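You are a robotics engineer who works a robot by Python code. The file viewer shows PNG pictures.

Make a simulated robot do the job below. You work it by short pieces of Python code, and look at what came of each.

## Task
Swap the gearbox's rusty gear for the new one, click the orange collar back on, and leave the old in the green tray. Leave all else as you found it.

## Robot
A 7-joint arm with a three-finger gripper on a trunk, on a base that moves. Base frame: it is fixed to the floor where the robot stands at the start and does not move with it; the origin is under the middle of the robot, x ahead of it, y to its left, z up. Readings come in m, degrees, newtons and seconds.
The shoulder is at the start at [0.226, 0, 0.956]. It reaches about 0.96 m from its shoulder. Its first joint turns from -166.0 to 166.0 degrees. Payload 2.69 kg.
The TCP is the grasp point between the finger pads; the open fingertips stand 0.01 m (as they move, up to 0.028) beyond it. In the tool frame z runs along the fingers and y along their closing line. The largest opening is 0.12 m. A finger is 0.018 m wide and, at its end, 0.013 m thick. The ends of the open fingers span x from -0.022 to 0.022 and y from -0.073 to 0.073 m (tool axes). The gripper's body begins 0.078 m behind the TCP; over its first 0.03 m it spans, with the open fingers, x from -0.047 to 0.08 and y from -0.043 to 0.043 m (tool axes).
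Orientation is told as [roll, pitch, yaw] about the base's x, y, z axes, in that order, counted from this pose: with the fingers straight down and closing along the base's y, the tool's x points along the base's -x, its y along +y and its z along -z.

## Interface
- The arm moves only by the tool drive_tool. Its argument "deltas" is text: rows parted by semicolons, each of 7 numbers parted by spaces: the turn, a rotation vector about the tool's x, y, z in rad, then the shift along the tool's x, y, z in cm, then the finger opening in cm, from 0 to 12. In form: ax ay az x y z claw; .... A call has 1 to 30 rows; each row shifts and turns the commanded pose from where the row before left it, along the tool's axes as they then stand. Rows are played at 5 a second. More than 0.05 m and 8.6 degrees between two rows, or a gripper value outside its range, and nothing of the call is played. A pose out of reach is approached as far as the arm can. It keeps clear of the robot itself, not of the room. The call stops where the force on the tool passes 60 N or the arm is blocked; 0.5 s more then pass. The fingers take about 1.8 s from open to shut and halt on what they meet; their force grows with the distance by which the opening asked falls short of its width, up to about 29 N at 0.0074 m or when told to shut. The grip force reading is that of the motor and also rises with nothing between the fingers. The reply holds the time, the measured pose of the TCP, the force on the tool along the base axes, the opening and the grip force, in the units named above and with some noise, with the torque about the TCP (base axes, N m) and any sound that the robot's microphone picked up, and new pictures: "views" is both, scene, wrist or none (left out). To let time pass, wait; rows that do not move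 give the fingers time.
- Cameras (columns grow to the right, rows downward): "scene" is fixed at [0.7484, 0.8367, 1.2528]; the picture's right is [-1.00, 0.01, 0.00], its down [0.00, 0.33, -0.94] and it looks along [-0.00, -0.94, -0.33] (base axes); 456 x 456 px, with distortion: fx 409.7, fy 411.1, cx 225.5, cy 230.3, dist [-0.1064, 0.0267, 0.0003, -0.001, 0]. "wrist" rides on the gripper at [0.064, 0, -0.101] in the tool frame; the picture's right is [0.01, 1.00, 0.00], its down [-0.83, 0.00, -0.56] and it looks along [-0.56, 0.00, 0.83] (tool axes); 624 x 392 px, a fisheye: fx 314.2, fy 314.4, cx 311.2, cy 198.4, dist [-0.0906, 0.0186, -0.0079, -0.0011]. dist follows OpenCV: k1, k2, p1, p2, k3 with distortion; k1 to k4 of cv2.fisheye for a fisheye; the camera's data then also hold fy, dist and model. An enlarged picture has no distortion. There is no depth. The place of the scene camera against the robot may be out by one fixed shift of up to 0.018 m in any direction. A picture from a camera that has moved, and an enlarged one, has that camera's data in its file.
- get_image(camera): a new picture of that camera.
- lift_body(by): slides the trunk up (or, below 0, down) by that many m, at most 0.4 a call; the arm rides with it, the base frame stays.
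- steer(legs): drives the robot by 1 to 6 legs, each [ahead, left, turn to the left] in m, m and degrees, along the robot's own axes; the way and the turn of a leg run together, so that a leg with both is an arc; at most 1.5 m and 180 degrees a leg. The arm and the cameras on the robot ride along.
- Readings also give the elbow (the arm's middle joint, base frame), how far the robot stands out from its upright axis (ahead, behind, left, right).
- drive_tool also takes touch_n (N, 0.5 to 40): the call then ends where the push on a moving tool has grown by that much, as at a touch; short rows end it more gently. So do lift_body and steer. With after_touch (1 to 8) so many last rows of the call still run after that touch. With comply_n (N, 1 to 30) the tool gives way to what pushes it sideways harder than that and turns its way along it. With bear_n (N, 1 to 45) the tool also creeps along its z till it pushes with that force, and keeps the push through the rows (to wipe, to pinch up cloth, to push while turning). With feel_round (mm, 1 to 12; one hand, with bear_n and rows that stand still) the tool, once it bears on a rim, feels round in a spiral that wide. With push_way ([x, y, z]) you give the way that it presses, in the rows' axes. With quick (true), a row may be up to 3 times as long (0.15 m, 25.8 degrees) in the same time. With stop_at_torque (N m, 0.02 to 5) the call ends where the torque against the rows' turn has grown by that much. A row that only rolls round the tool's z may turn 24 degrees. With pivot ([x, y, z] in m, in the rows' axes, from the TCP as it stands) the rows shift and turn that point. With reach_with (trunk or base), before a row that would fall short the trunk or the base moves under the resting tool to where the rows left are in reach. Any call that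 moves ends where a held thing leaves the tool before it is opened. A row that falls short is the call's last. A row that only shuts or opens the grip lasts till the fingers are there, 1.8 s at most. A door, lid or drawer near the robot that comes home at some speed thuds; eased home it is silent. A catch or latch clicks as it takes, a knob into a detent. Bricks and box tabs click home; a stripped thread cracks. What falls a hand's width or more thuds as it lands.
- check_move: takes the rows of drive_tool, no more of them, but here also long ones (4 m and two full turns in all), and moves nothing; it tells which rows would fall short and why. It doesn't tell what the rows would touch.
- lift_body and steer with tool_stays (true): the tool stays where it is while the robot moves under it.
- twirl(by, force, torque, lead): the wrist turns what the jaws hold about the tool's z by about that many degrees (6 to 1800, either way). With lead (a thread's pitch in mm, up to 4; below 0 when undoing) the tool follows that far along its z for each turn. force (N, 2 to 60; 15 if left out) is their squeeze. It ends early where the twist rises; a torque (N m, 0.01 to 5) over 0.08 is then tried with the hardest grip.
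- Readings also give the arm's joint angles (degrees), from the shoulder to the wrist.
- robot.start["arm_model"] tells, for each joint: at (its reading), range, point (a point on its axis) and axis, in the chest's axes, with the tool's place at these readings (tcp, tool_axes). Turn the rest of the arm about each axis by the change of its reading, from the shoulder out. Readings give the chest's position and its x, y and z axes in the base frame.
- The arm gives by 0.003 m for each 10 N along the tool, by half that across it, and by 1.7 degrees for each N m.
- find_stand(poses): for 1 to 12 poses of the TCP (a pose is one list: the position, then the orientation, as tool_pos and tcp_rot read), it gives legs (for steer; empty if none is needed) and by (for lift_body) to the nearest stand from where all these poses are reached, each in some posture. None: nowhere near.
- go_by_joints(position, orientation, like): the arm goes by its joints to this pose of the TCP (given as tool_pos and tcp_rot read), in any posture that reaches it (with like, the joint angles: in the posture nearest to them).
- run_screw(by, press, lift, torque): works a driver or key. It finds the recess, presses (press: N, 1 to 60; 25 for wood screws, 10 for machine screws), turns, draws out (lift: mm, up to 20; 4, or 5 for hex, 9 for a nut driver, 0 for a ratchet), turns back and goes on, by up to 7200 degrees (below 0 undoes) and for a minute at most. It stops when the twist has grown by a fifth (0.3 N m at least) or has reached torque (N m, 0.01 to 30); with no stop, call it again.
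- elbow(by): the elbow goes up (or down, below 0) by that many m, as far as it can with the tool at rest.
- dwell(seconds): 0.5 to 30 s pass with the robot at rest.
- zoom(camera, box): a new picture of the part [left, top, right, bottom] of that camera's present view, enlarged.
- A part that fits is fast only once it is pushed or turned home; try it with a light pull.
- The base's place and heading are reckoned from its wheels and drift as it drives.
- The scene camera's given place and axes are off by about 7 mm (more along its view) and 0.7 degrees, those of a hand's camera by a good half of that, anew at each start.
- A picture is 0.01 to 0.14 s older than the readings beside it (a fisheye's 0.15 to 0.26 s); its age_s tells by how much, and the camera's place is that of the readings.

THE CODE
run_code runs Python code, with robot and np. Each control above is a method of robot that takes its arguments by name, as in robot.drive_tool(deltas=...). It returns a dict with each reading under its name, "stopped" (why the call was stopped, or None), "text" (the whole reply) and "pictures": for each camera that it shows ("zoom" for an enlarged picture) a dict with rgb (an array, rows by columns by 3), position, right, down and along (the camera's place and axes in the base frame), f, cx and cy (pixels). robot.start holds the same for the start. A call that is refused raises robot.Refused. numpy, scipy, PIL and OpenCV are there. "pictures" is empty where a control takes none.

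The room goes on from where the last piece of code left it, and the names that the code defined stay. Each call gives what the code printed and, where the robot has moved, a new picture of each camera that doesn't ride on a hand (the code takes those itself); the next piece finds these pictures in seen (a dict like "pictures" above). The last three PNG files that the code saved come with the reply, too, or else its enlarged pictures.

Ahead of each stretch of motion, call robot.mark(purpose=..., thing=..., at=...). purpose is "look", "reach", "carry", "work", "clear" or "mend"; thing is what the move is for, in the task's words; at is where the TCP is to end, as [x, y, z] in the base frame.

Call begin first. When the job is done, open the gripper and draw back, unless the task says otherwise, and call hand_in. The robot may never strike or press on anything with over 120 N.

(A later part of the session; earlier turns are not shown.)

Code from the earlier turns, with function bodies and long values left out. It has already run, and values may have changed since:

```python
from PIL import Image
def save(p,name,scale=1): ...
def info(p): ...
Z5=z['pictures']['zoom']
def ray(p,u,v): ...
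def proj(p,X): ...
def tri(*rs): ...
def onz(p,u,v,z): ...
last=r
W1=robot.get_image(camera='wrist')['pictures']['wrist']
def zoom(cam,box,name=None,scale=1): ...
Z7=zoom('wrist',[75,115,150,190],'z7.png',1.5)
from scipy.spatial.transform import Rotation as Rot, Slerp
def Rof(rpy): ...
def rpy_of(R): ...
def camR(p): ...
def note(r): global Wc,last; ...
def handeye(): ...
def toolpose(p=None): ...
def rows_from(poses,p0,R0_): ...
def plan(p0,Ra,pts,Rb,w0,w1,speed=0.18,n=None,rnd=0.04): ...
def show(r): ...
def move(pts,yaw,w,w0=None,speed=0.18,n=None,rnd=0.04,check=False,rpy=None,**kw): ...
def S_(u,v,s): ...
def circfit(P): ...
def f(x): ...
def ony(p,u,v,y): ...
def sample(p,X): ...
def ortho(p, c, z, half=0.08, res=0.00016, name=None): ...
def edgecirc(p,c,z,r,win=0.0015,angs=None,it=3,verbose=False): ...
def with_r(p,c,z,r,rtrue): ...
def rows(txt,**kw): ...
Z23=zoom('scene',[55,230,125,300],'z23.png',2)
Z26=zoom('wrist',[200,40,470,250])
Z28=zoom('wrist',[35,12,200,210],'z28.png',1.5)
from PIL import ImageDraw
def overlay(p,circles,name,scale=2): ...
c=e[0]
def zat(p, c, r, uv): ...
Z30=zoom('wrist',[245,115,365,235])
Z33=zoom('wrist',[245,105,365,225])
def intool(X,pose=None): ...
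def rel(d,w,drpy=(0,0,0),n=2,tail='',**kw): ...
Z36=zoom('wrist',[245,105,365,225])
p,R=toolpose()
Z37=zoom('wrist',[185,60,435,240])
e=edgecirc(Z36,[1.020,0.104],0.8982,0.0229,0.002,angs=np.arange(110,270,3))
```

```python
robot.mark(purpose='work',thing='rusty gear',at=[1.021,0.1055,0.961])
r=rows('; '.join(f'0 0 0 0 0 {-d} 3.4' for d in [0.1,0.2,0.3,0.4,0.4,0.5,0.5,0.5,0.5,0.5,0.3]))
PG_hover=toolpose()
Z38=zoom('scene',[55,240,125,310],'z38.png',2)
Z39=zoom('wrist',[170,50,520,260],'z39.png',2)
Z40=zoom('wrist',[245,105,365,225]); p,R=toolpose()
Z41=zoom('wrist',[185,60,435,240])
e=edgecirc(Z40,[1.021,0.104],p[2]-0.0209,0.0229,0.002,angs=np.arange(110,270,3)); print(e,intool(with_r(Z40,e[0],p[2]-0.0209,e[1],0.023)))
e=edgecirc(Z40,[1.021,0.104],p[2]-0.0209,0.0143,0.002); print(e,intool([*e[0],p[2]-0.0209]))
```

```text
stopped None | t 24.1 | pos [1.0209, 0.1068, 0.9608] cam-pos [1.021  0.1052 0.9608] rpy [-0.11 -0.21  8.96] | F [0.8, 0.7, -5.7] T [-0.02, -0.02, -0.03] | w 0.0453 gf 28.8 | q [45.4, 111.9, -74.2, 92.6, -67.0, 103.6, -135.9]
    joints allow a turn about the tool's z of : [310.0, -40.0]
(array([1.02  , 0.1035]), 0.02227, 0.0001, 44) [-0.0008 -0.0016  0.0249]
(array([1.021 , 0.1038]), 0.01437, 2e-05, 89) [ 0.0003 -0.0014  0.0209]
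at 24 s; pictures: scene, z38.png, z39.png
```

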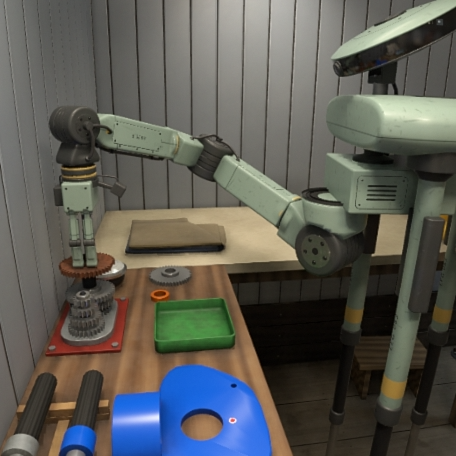

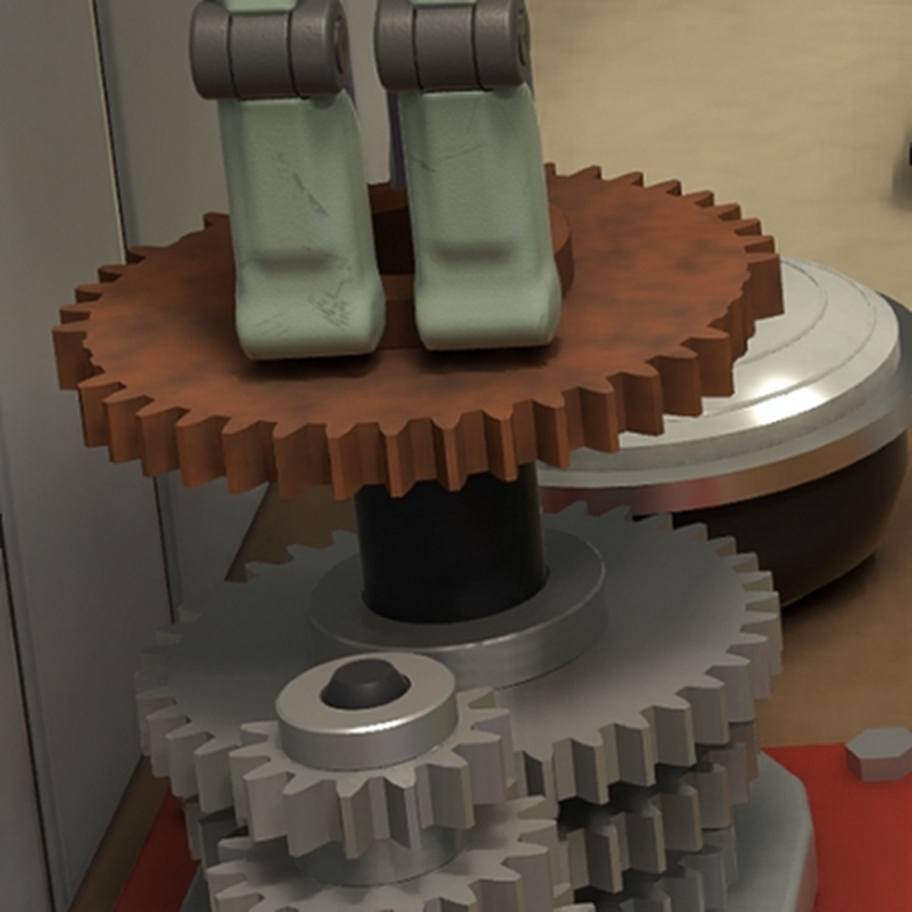

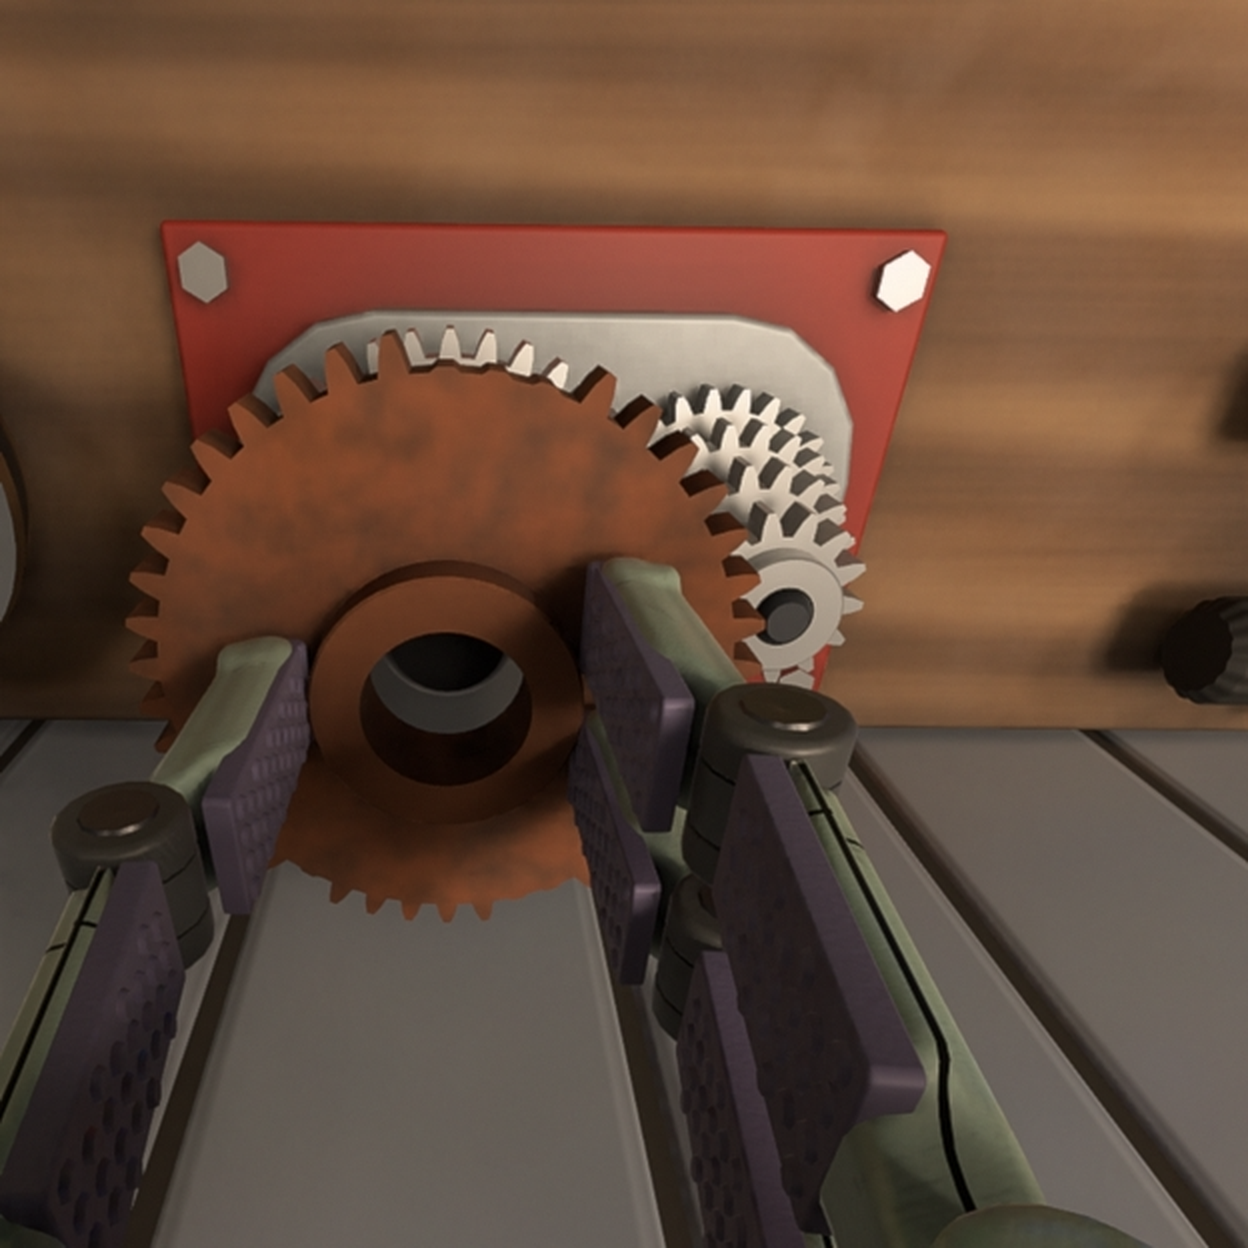

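```python
cs=[onz(W1,*S_(u,v,2),0.829) for u,v in [(349,123),(565,65),(600,277),(402,309)]]; print(cs,np.mean(cs,0))
ortho(W1,[0.81,0.14],0.829,half=0.1,res=0.00025,name='o4.png')
move([[0.99,0.11,0.968],[0.81,0.14,0.955],[0.81,0.14,0.853]],9,3.4,speed=0.18,rnd=0.06,check=True)
```

```text
[array([0.7471, 0.053 , 0.829 ]), array([0.7221, 0.2004, 0.829 ]), array([0.869 , 0.2216, 0.829 ]), array([0.8902, 0.0766, 0.829 ])] [0.8071 0.1379 0.829 ]
every row is in reach
at 24 s; pictures: scene, o4.png
```

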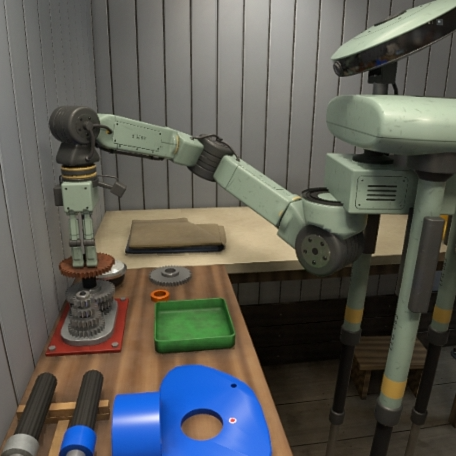

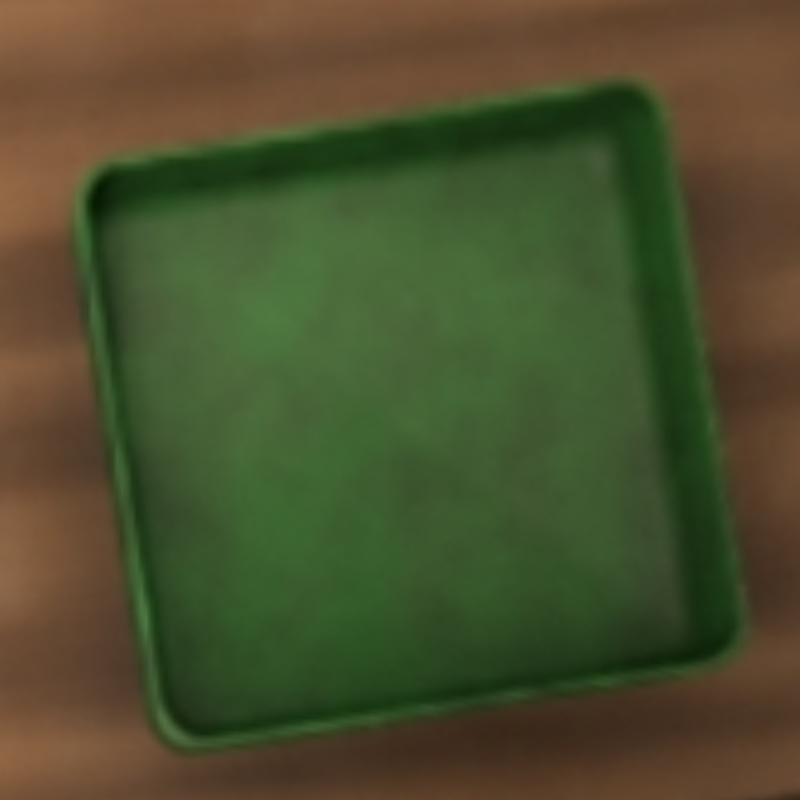

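```python
robot.mark(purpose='carry',thing='rusty gear',at=[0.809,0.139,0.842])
move([[0.99,0.11,0.968],[0.809,0.139,0.955],[0.809,0.139,0.854]],9,3.4,speed=0.18,rnd=0.06)
save(Wc,'w5.png',2)
if last['stopped'] is None and last['force'][2]<-3.5:
    r=rows('; '.join(['0 0 0 0 0 0.15 3.4']*14),touch_n=4.5)
Z42=zoom('scene',[135,260,245,370],'z42.png',2)
Z43=zoom('scene',[55,255,125,325],'z43.png',2)
```

```text
stopped None | t 27.0 | pos [0.8072, 0.14, 0.8547] cam-pos [0.8074 0.1386 0.8548] rpy [-0.13  0.16  8.95] | F [-0.6, -0.7, -6.3] T [-0.01, 0.0, 0.04] | w 0.0453 gf 29.1 | q [58.0, 105.9, -68.9, 138.6, -63.6, 91.6, -105.0]
    joints allow a turn about the tool's z of : [280.0, -70.0]
stopped stopped in row 9: the force on the tool changed by as much as was asked; the commanded pose now lies on the row's line, as far along as the tool got | t 29.4 | pos [0.8101, 0.1427, 0.8446] cam-pos [0.8082 0.1397 0.8462] rpy [-0.11  0.38  8.94] | F [-0.7, 0.4, -4.9] T [0.04, 0.06, 0.0] | w 0.0453 gf 28.8 | q [57.6, 105.3, -70.4, 139.1, -65.1, 90.8, -104.6]
    joints allow a turn about the tool's z of : [280.0, -70.0]
    stopped in row 9 : the force on the tool changed by as much as was asked; the commanded pose now lies on the row's line, as far along as the tool got
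at 29 s; pictures: scene, w5.png, z42.png, z43.png
```

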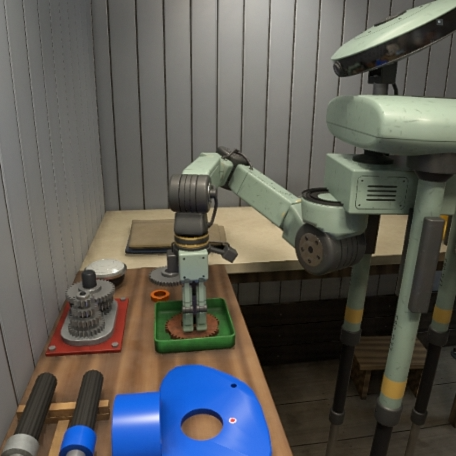

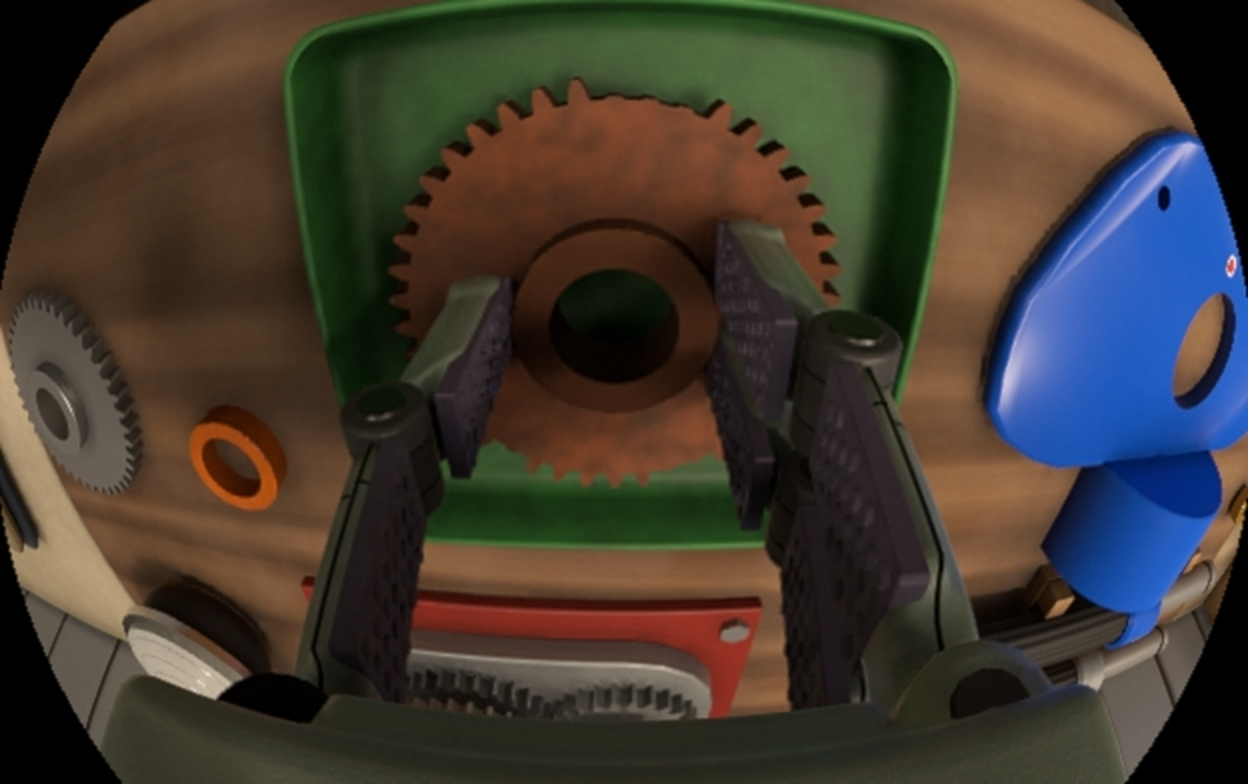

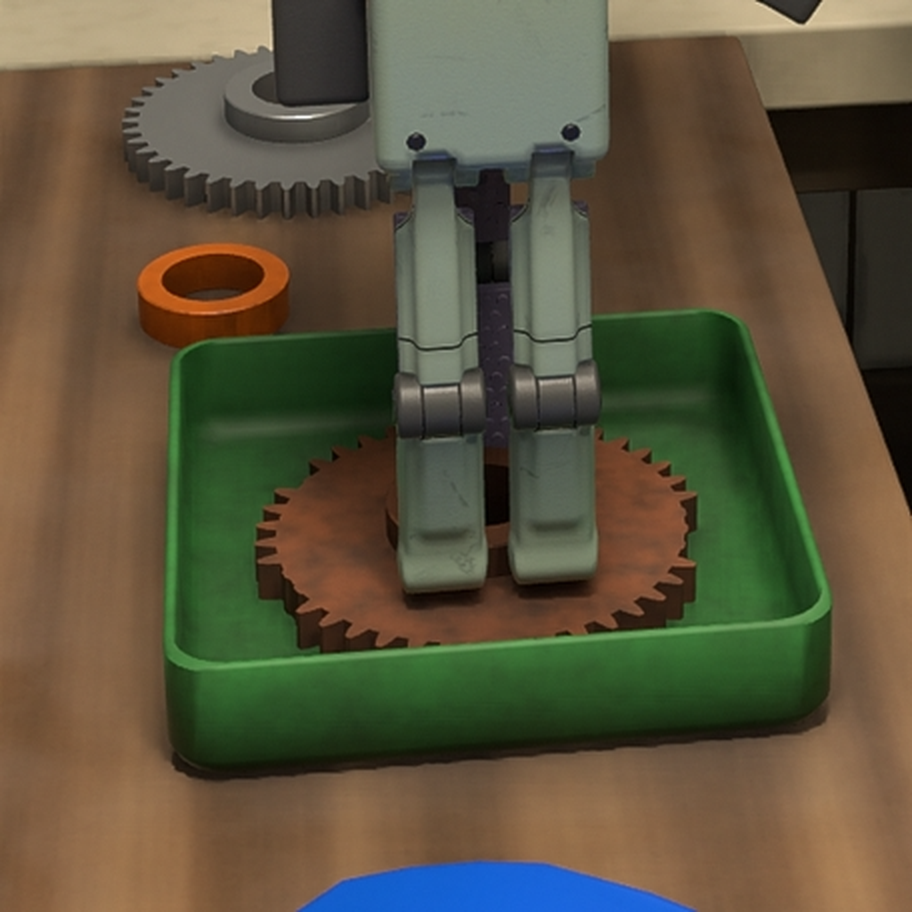

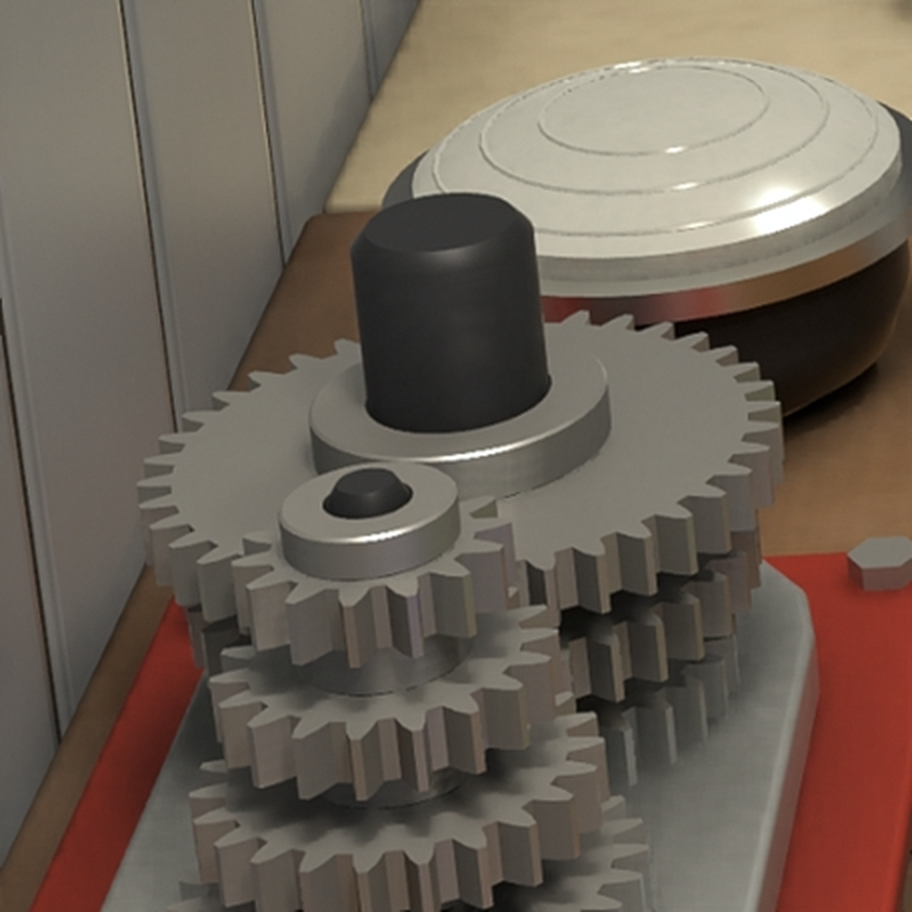

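```python
def polar(p,c,z,r0=0.044,r1=0.058,name=None,R=None):
    a=np.radians(np.arange(0,360,0.1)); rr=np.arange(r1,r0,-0.0001)
    L=np.stack([np.outer(rr,np.cos(a)),np.outer(rr,np.sin(a)),np.zeros((len(rr),len(a)))],-1)
    if R is not None: L=L@R.T
    return sample(p,L+np.array([c[0],c[1],z])).clip(0,255).astype(np.uint8)
def phase_pts(P,N):
    c,r,sd=circfit(P); a=np.arctan2(P[:,1]-c[1],P[:,0]-c[0]); m=np.exp(1j*N*a).mean()
    return c,round(r,5),round(sd,5),round(np.degrees(np.angle(m))/N,2),round(abs(m),3)
def o2w(uv,c,half,res): return np.array([[c[0]+half-v*res,c[1]+half-u*res] for u,v in uv])
old=o2w([(525,182),(574,170),(625,165),(676,169),(726,180),(818,223),(856,255),(959,426),(967,476),(967,527),(960,577),(946,626),(923,673),(727,835),(339-6,337),(362,296),(394,258),(309,384)],[1.021,0.125],0.08,0.00016)
new=o2w([(497,94),(560,99),(621,114),(680,137),(734,170),(784,208),(826,254),(861,306),(889,365),(908,425),(917,487),(917,549),(907,612),(888,672),(860,728),(824,781),(779,827),(730,865),(676,896),(616,919),(554,932),(490,937),(434,97),(373,111),(314,133),(259,164),(209,202),(166,248)],[0.886,-0.109],0.065,0.00013)
for N in (40,41,42,43,44): print(N,phase_pts(old,N),phase_pts(new,N))
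ortho(Z26,[1.015,0.155],0.890,half=0.045,res=0.00009,name='o5.png');
```

```text
40 (array([1.0199, 0.1046]), np.float64(0.05451), np.float64(0.00016), np.float64(-2.07), np.float64(0.297)) (array([ 0.884 , -0.1083]), np.float64(0.0549), np.float64(0.00013), np.float64(-1.68), np.float64(0.213))
41 (array([1.0199, 0.1046]), np.float64(0.05451), np.float64(0.00016), np.float64(1.32), np.float64(0.339)) (array([ 0.884 , -0.1083]), np.float64(0.0549), np.float64(0.00013), np.float64(1.21), np.float64(0.401))
42 (array([1.0199, 0.1046]), np.float64(0.05451), np.float64(0.00016), np.float64(0.48), np.float64(0.974)) (array([ 0.884 , -0.1083]), np.float64(0.0549), np.float64(0.00013), np.float64(-0.39), np.float64(0.997))
43 (array([1.0199, 0.1046]), np.float64(0.05451), np.float64(0.00016), np.float64(-0.11), np.float64(0.551)) (array([ 0.884 , -0.1083]), np.float64(0.0549), np.float64(0.00013), np.float64(-1.85), np.float64(0.426))
44 (array([1.0199, 0.1046]), np.float64(0.05451), np.float64(0.00016), np.float64(2.34), np.float64(0.09)) (array([ 0.884 , -0.1083]), np.float64(0.0549), np.float64(0.00013), np.float64(0.77), np.float64(0.2))
at 29 s; pictures: o5.png
```

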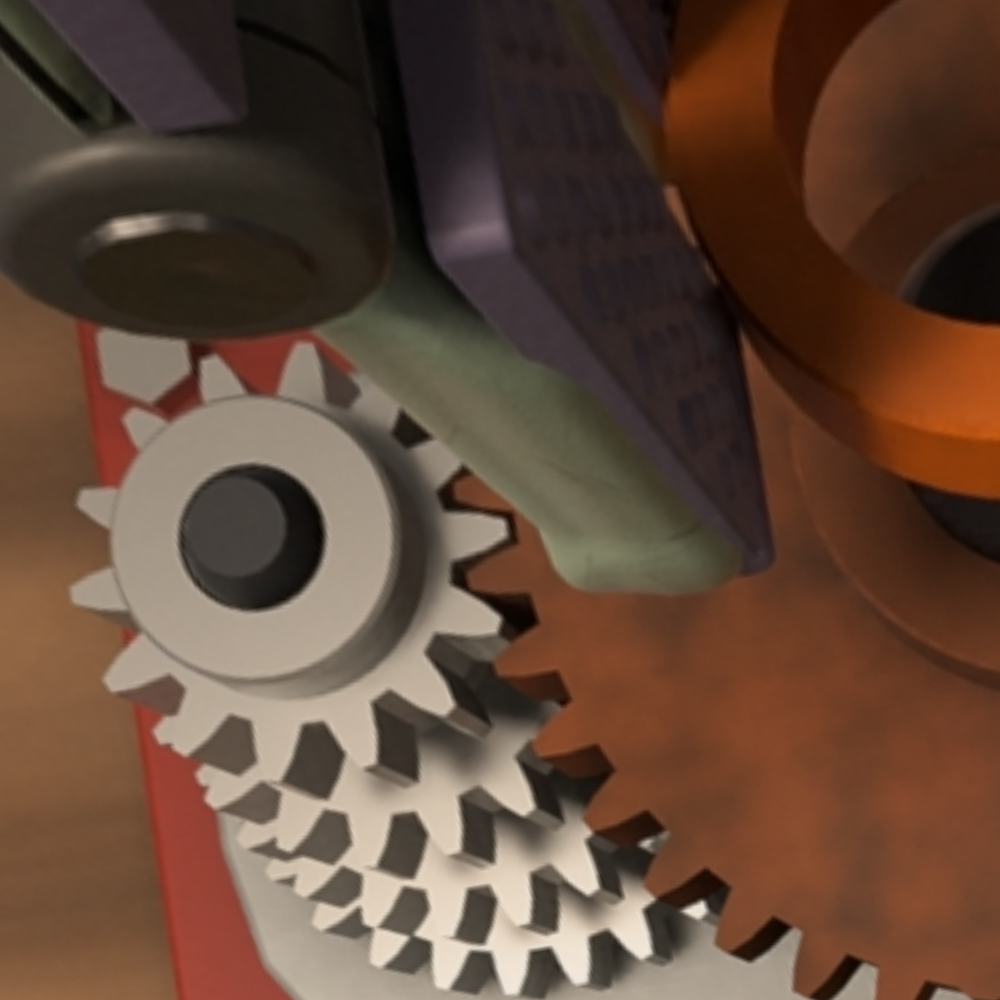

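```python
robot.mark(purpose='clear',thing='rusty gear',at=[0.809,0.14,0.8445])
rows('0 0 0 0 0 0.08 3.4; 0 0 0 0 0 0 6.2')
robot.mark(purpose='reach',thing='new gear',at=[0.8844,-0.1069,0.84])
p,R=toolpose()
move([[p[0],p[1],0.905],[0.8844,-0.1069,0.905],[0.8844,-0.1069,0.846]],8.1,6.2,speed=0.18,rnd=0.035)
Z44=zoom('scene',[135,240,205,310],'z44.png',2)
Z45=zoom('wrist',[185,60,435,240],'z45.png',1.5)
Z46=zoom('wrist',[245,105,365,225]); p,R=toolpose()
e=edgecirc(Z46,[0.8843,-0.1083],0.8187,0.01437,0.003); X=with_r(Z46,e[0],0.8187,e[1],0.01437); print(e,X,intool(X))
```

```text
stopped None | t 30.3 | pos [0.8093, 0.1413, 0.844] cam-pos [0.8081 0.1394 0.8442] rpy [-0.15  0.3   9.07] | F [0.8, -0.3, 0.2] T [-0.01, 0.0, 0.0] | w 0.0616 gf 0.1 | q [57.6, 105.3, -70.7, 139.1, -65.3, 90.7, -104.6]
    joints allow a turn about the tool's z of : [280.0, -70.0]
stopped None | t 33.6 | pos [0.8872, -0.1064, 0.8445] cam-pos [ 0.8846 -0.1068  0.8455] rpy [-0.04 -0.09  8.16] | F [0.9, 0.6, 0.6] T [-0.03, -0.02, 0.03] | w 0.0616 gf 0.0 | q [87.4, 99.9, -75.1, 121.9, -73.8, 97.1, -151.3]
    joints allow a turn about the tool's z of : [90.0, -20.0]
(array([ 0.8833, -0.1072]), 0.01421, 2e-05, 90) [ 0.884  -0.1071  0.8173] [ 0.0007 -0.0002  0.0282]
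at 34 s; pictures: scene, z44.png, z45.png
```

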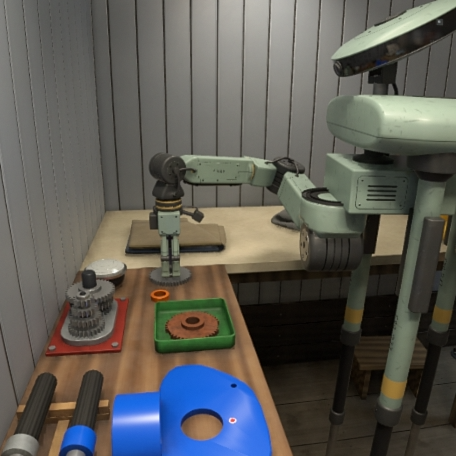

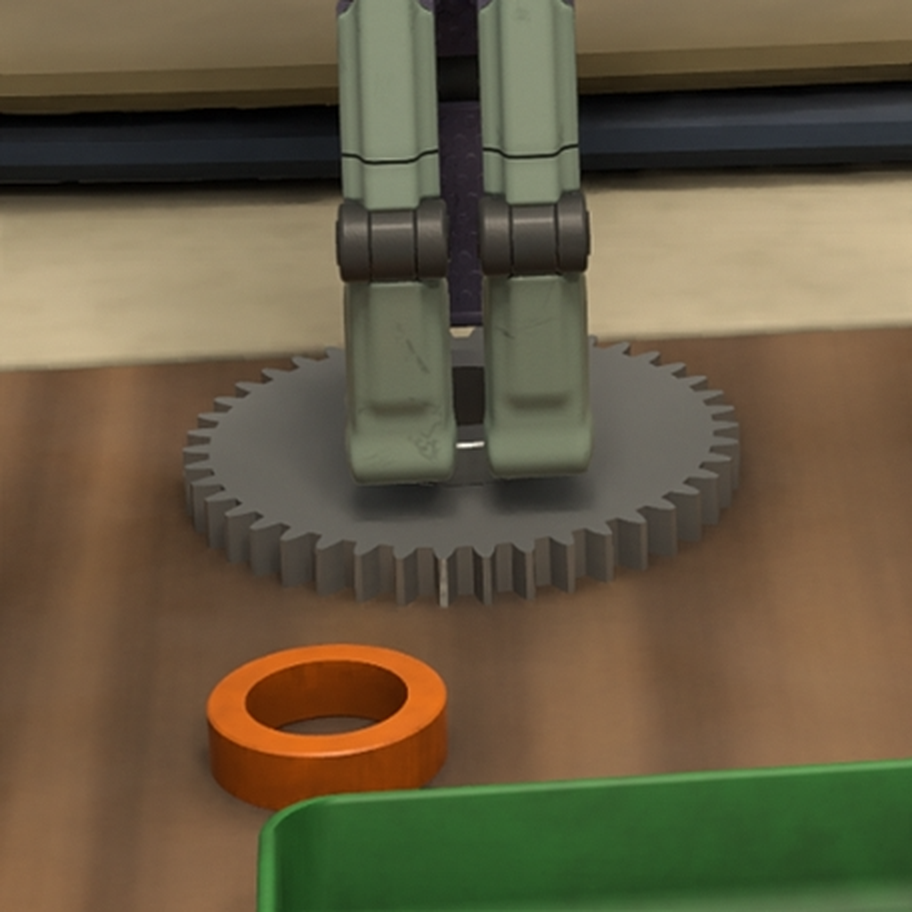

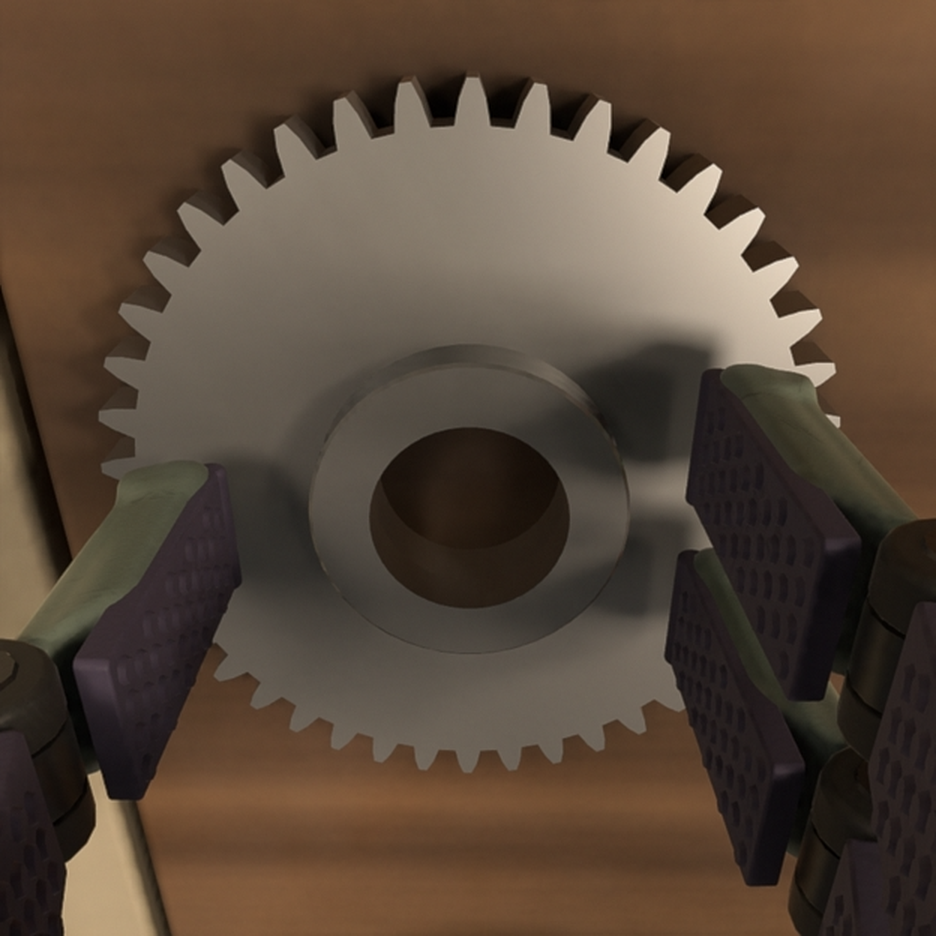

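```python
robot.mark(purpose='reach',thing='new gear',at=[0.885,-0.1057,0.838])
rows('0 0 0 0.02 0.06 0.3 6.2; 0 0 0 0.01 0.04 0.3 6.2; 0 0 0 0 0.01 0.13 6.2; 0 0 0 0 0 0 3.4; 0 0 0 0 0 0 3.4; 0 0 0 0 0 0 3.4')
Z47=zoom('scene',[135,240,205,310],'z47.png',2)
Z48=zoom('wrist',[185,60,435,240],'z48.png',1.5)
Z49=zoom('wrist',[245,105,365,225]); p,R=toolpose()
e=edgecirc(Z49,[0.8843,-0.1073],p[2]-0.0209,0.01437,0.003); X=with_r(Z49,e[0],p[2]-0.0209,e[1],0.01437); print(e,X,intool(X))
Image.blend(Image.fromarray(Z48['rgb']),Image.fromarray(Z37['rgb']),0.5).resize((1248,1248),Image.LANCZOS).save('bl.png')
```

```text
stopped None | t 35.8 | pos [0.8855, -0.1049, 0.8387] cam-pos [ 0.8848 -0.106   0.8377] rpy [-0.09 -0.1   8.17] | F [0.0, 0.6, -0.4] T [0.02, 0.03, 0.01] | w 0.0451 gf 29.3 | q [87.6, 99.4, -75.8, 122.6, -74.5, 96.6, -151.0]
    mean force : [-0.18, 0.2, 0.18]
    joints allow a turn about the tool's z of : [100.0, -20.0]
(array([ 0.8869, -0.1073]), 0.01469, 3e-05, 90) [ 0.8855 -0.1074  0.8195] [-0.0004 -0.0015  0.0183]
at 36 s; pictures: scene, z47.png, z48.png, bl.png
```

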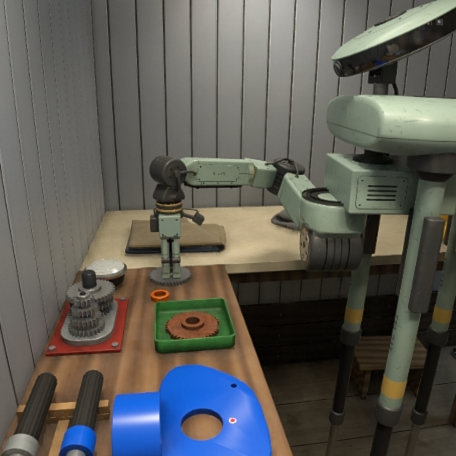

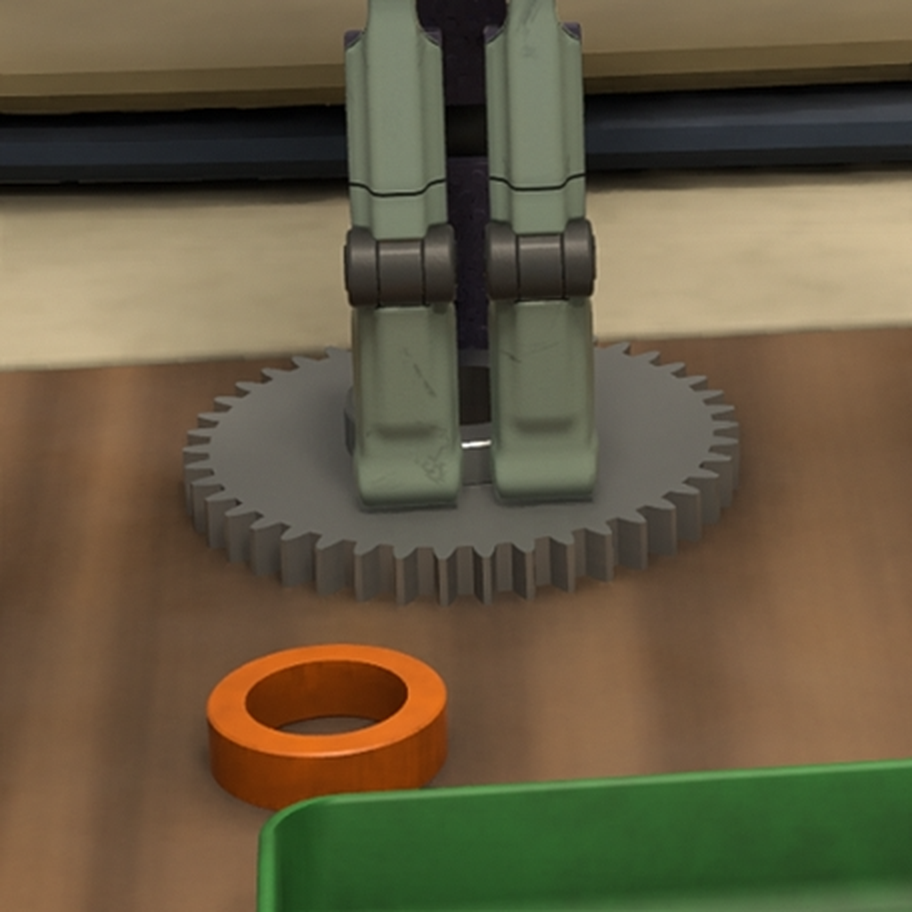

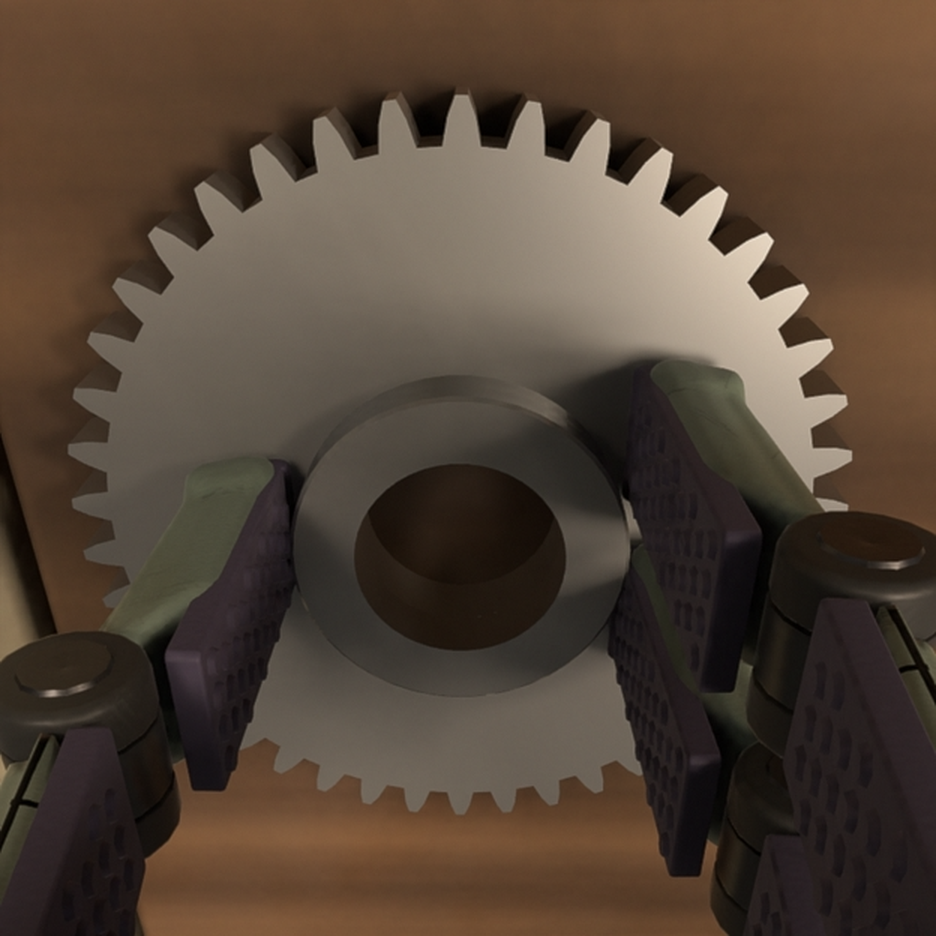

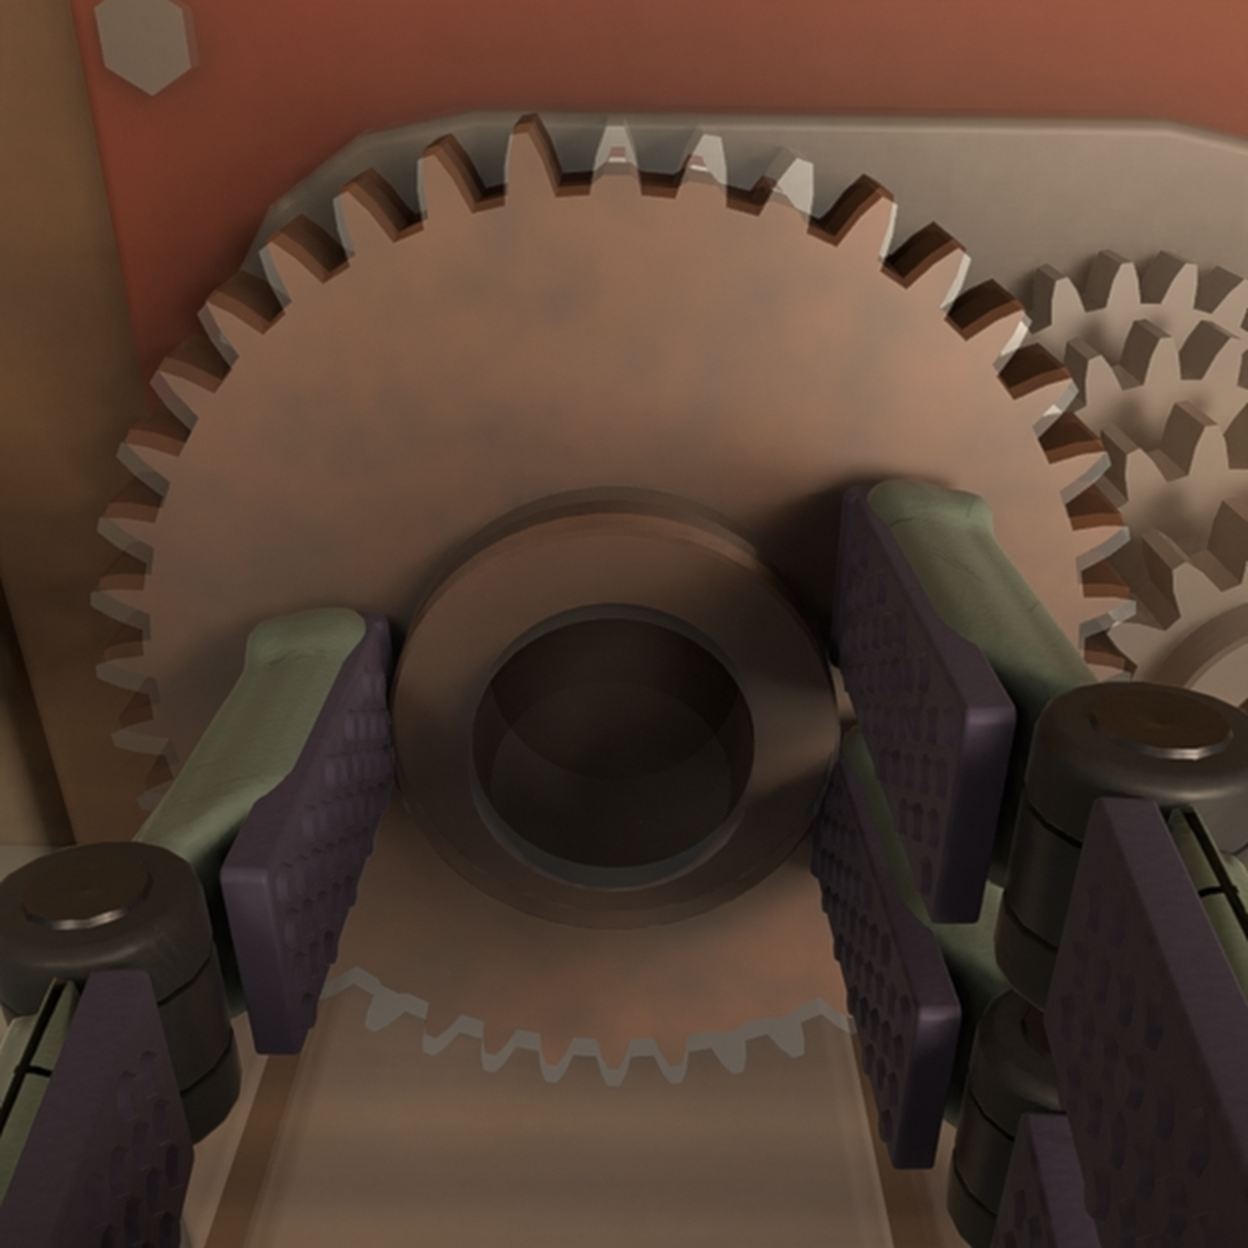

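```python
robot.mark(purpose='carry',thing='new gear',at=[1.0203,0.1052,0.959])
p,R=toolpose()
move([[p[0],p[1],0.925],[0.945,-0.012,0.978],[1.0203,0.1052,0.978],[1.0203,0.1052,0.959]],9,3.4,speed=0.18,rnd=0.05,rpy=[-0.11,-0.15,9.0])
Z50=zoom('scene',[55,240,125,310],'z50.png',2)
Z51=zoom('wrist',[170,50,520,260],'z51.png',2)
Z52=zoom('wrist',[245,105,365,225]); p,R=toolpose()
Z53=zoom('wrist',[185,60,435,240])
e=edgecirc(Z52,[1.021,0.104],p[2]-0.019,0.0143,0.002); X=with_r(Z52,e[0],p[2]-0.019,e[1],0.01437); print(e,X,intool(X))
Image.blend(Image.fromarray(Z50['rgb']),Image.fromarray(Z38['rgb']),0.5).resize((1140,1140),Image.LANCZOS).save('bl.png')
```

```text
stopped None | t 39.2 | pos [1.0206, 0.1057, 0.9602] cam-pos [1.0194 0.106  0.9597] rpy [0.17 0.07 8.54] | F [0.8, 0.1, -7.5] T [0.02, 0.0, 0.01] | w 0.0451 gf 28.9 | q [46.1, 113.4, -75.7, 92.8, -65.2, 101.9, -136.1]
    joints allow a turn about the tool's z of : [310.0, -40.0]
(array([1.0204, 0.1047]), 0.01444, 3e-05, 89) [1.0201 0.1047 0.9413] [-0.0005 -0.0015  0.0184]
at 39 s; pictures: scene, z50.png, z51.png, bl.png
```

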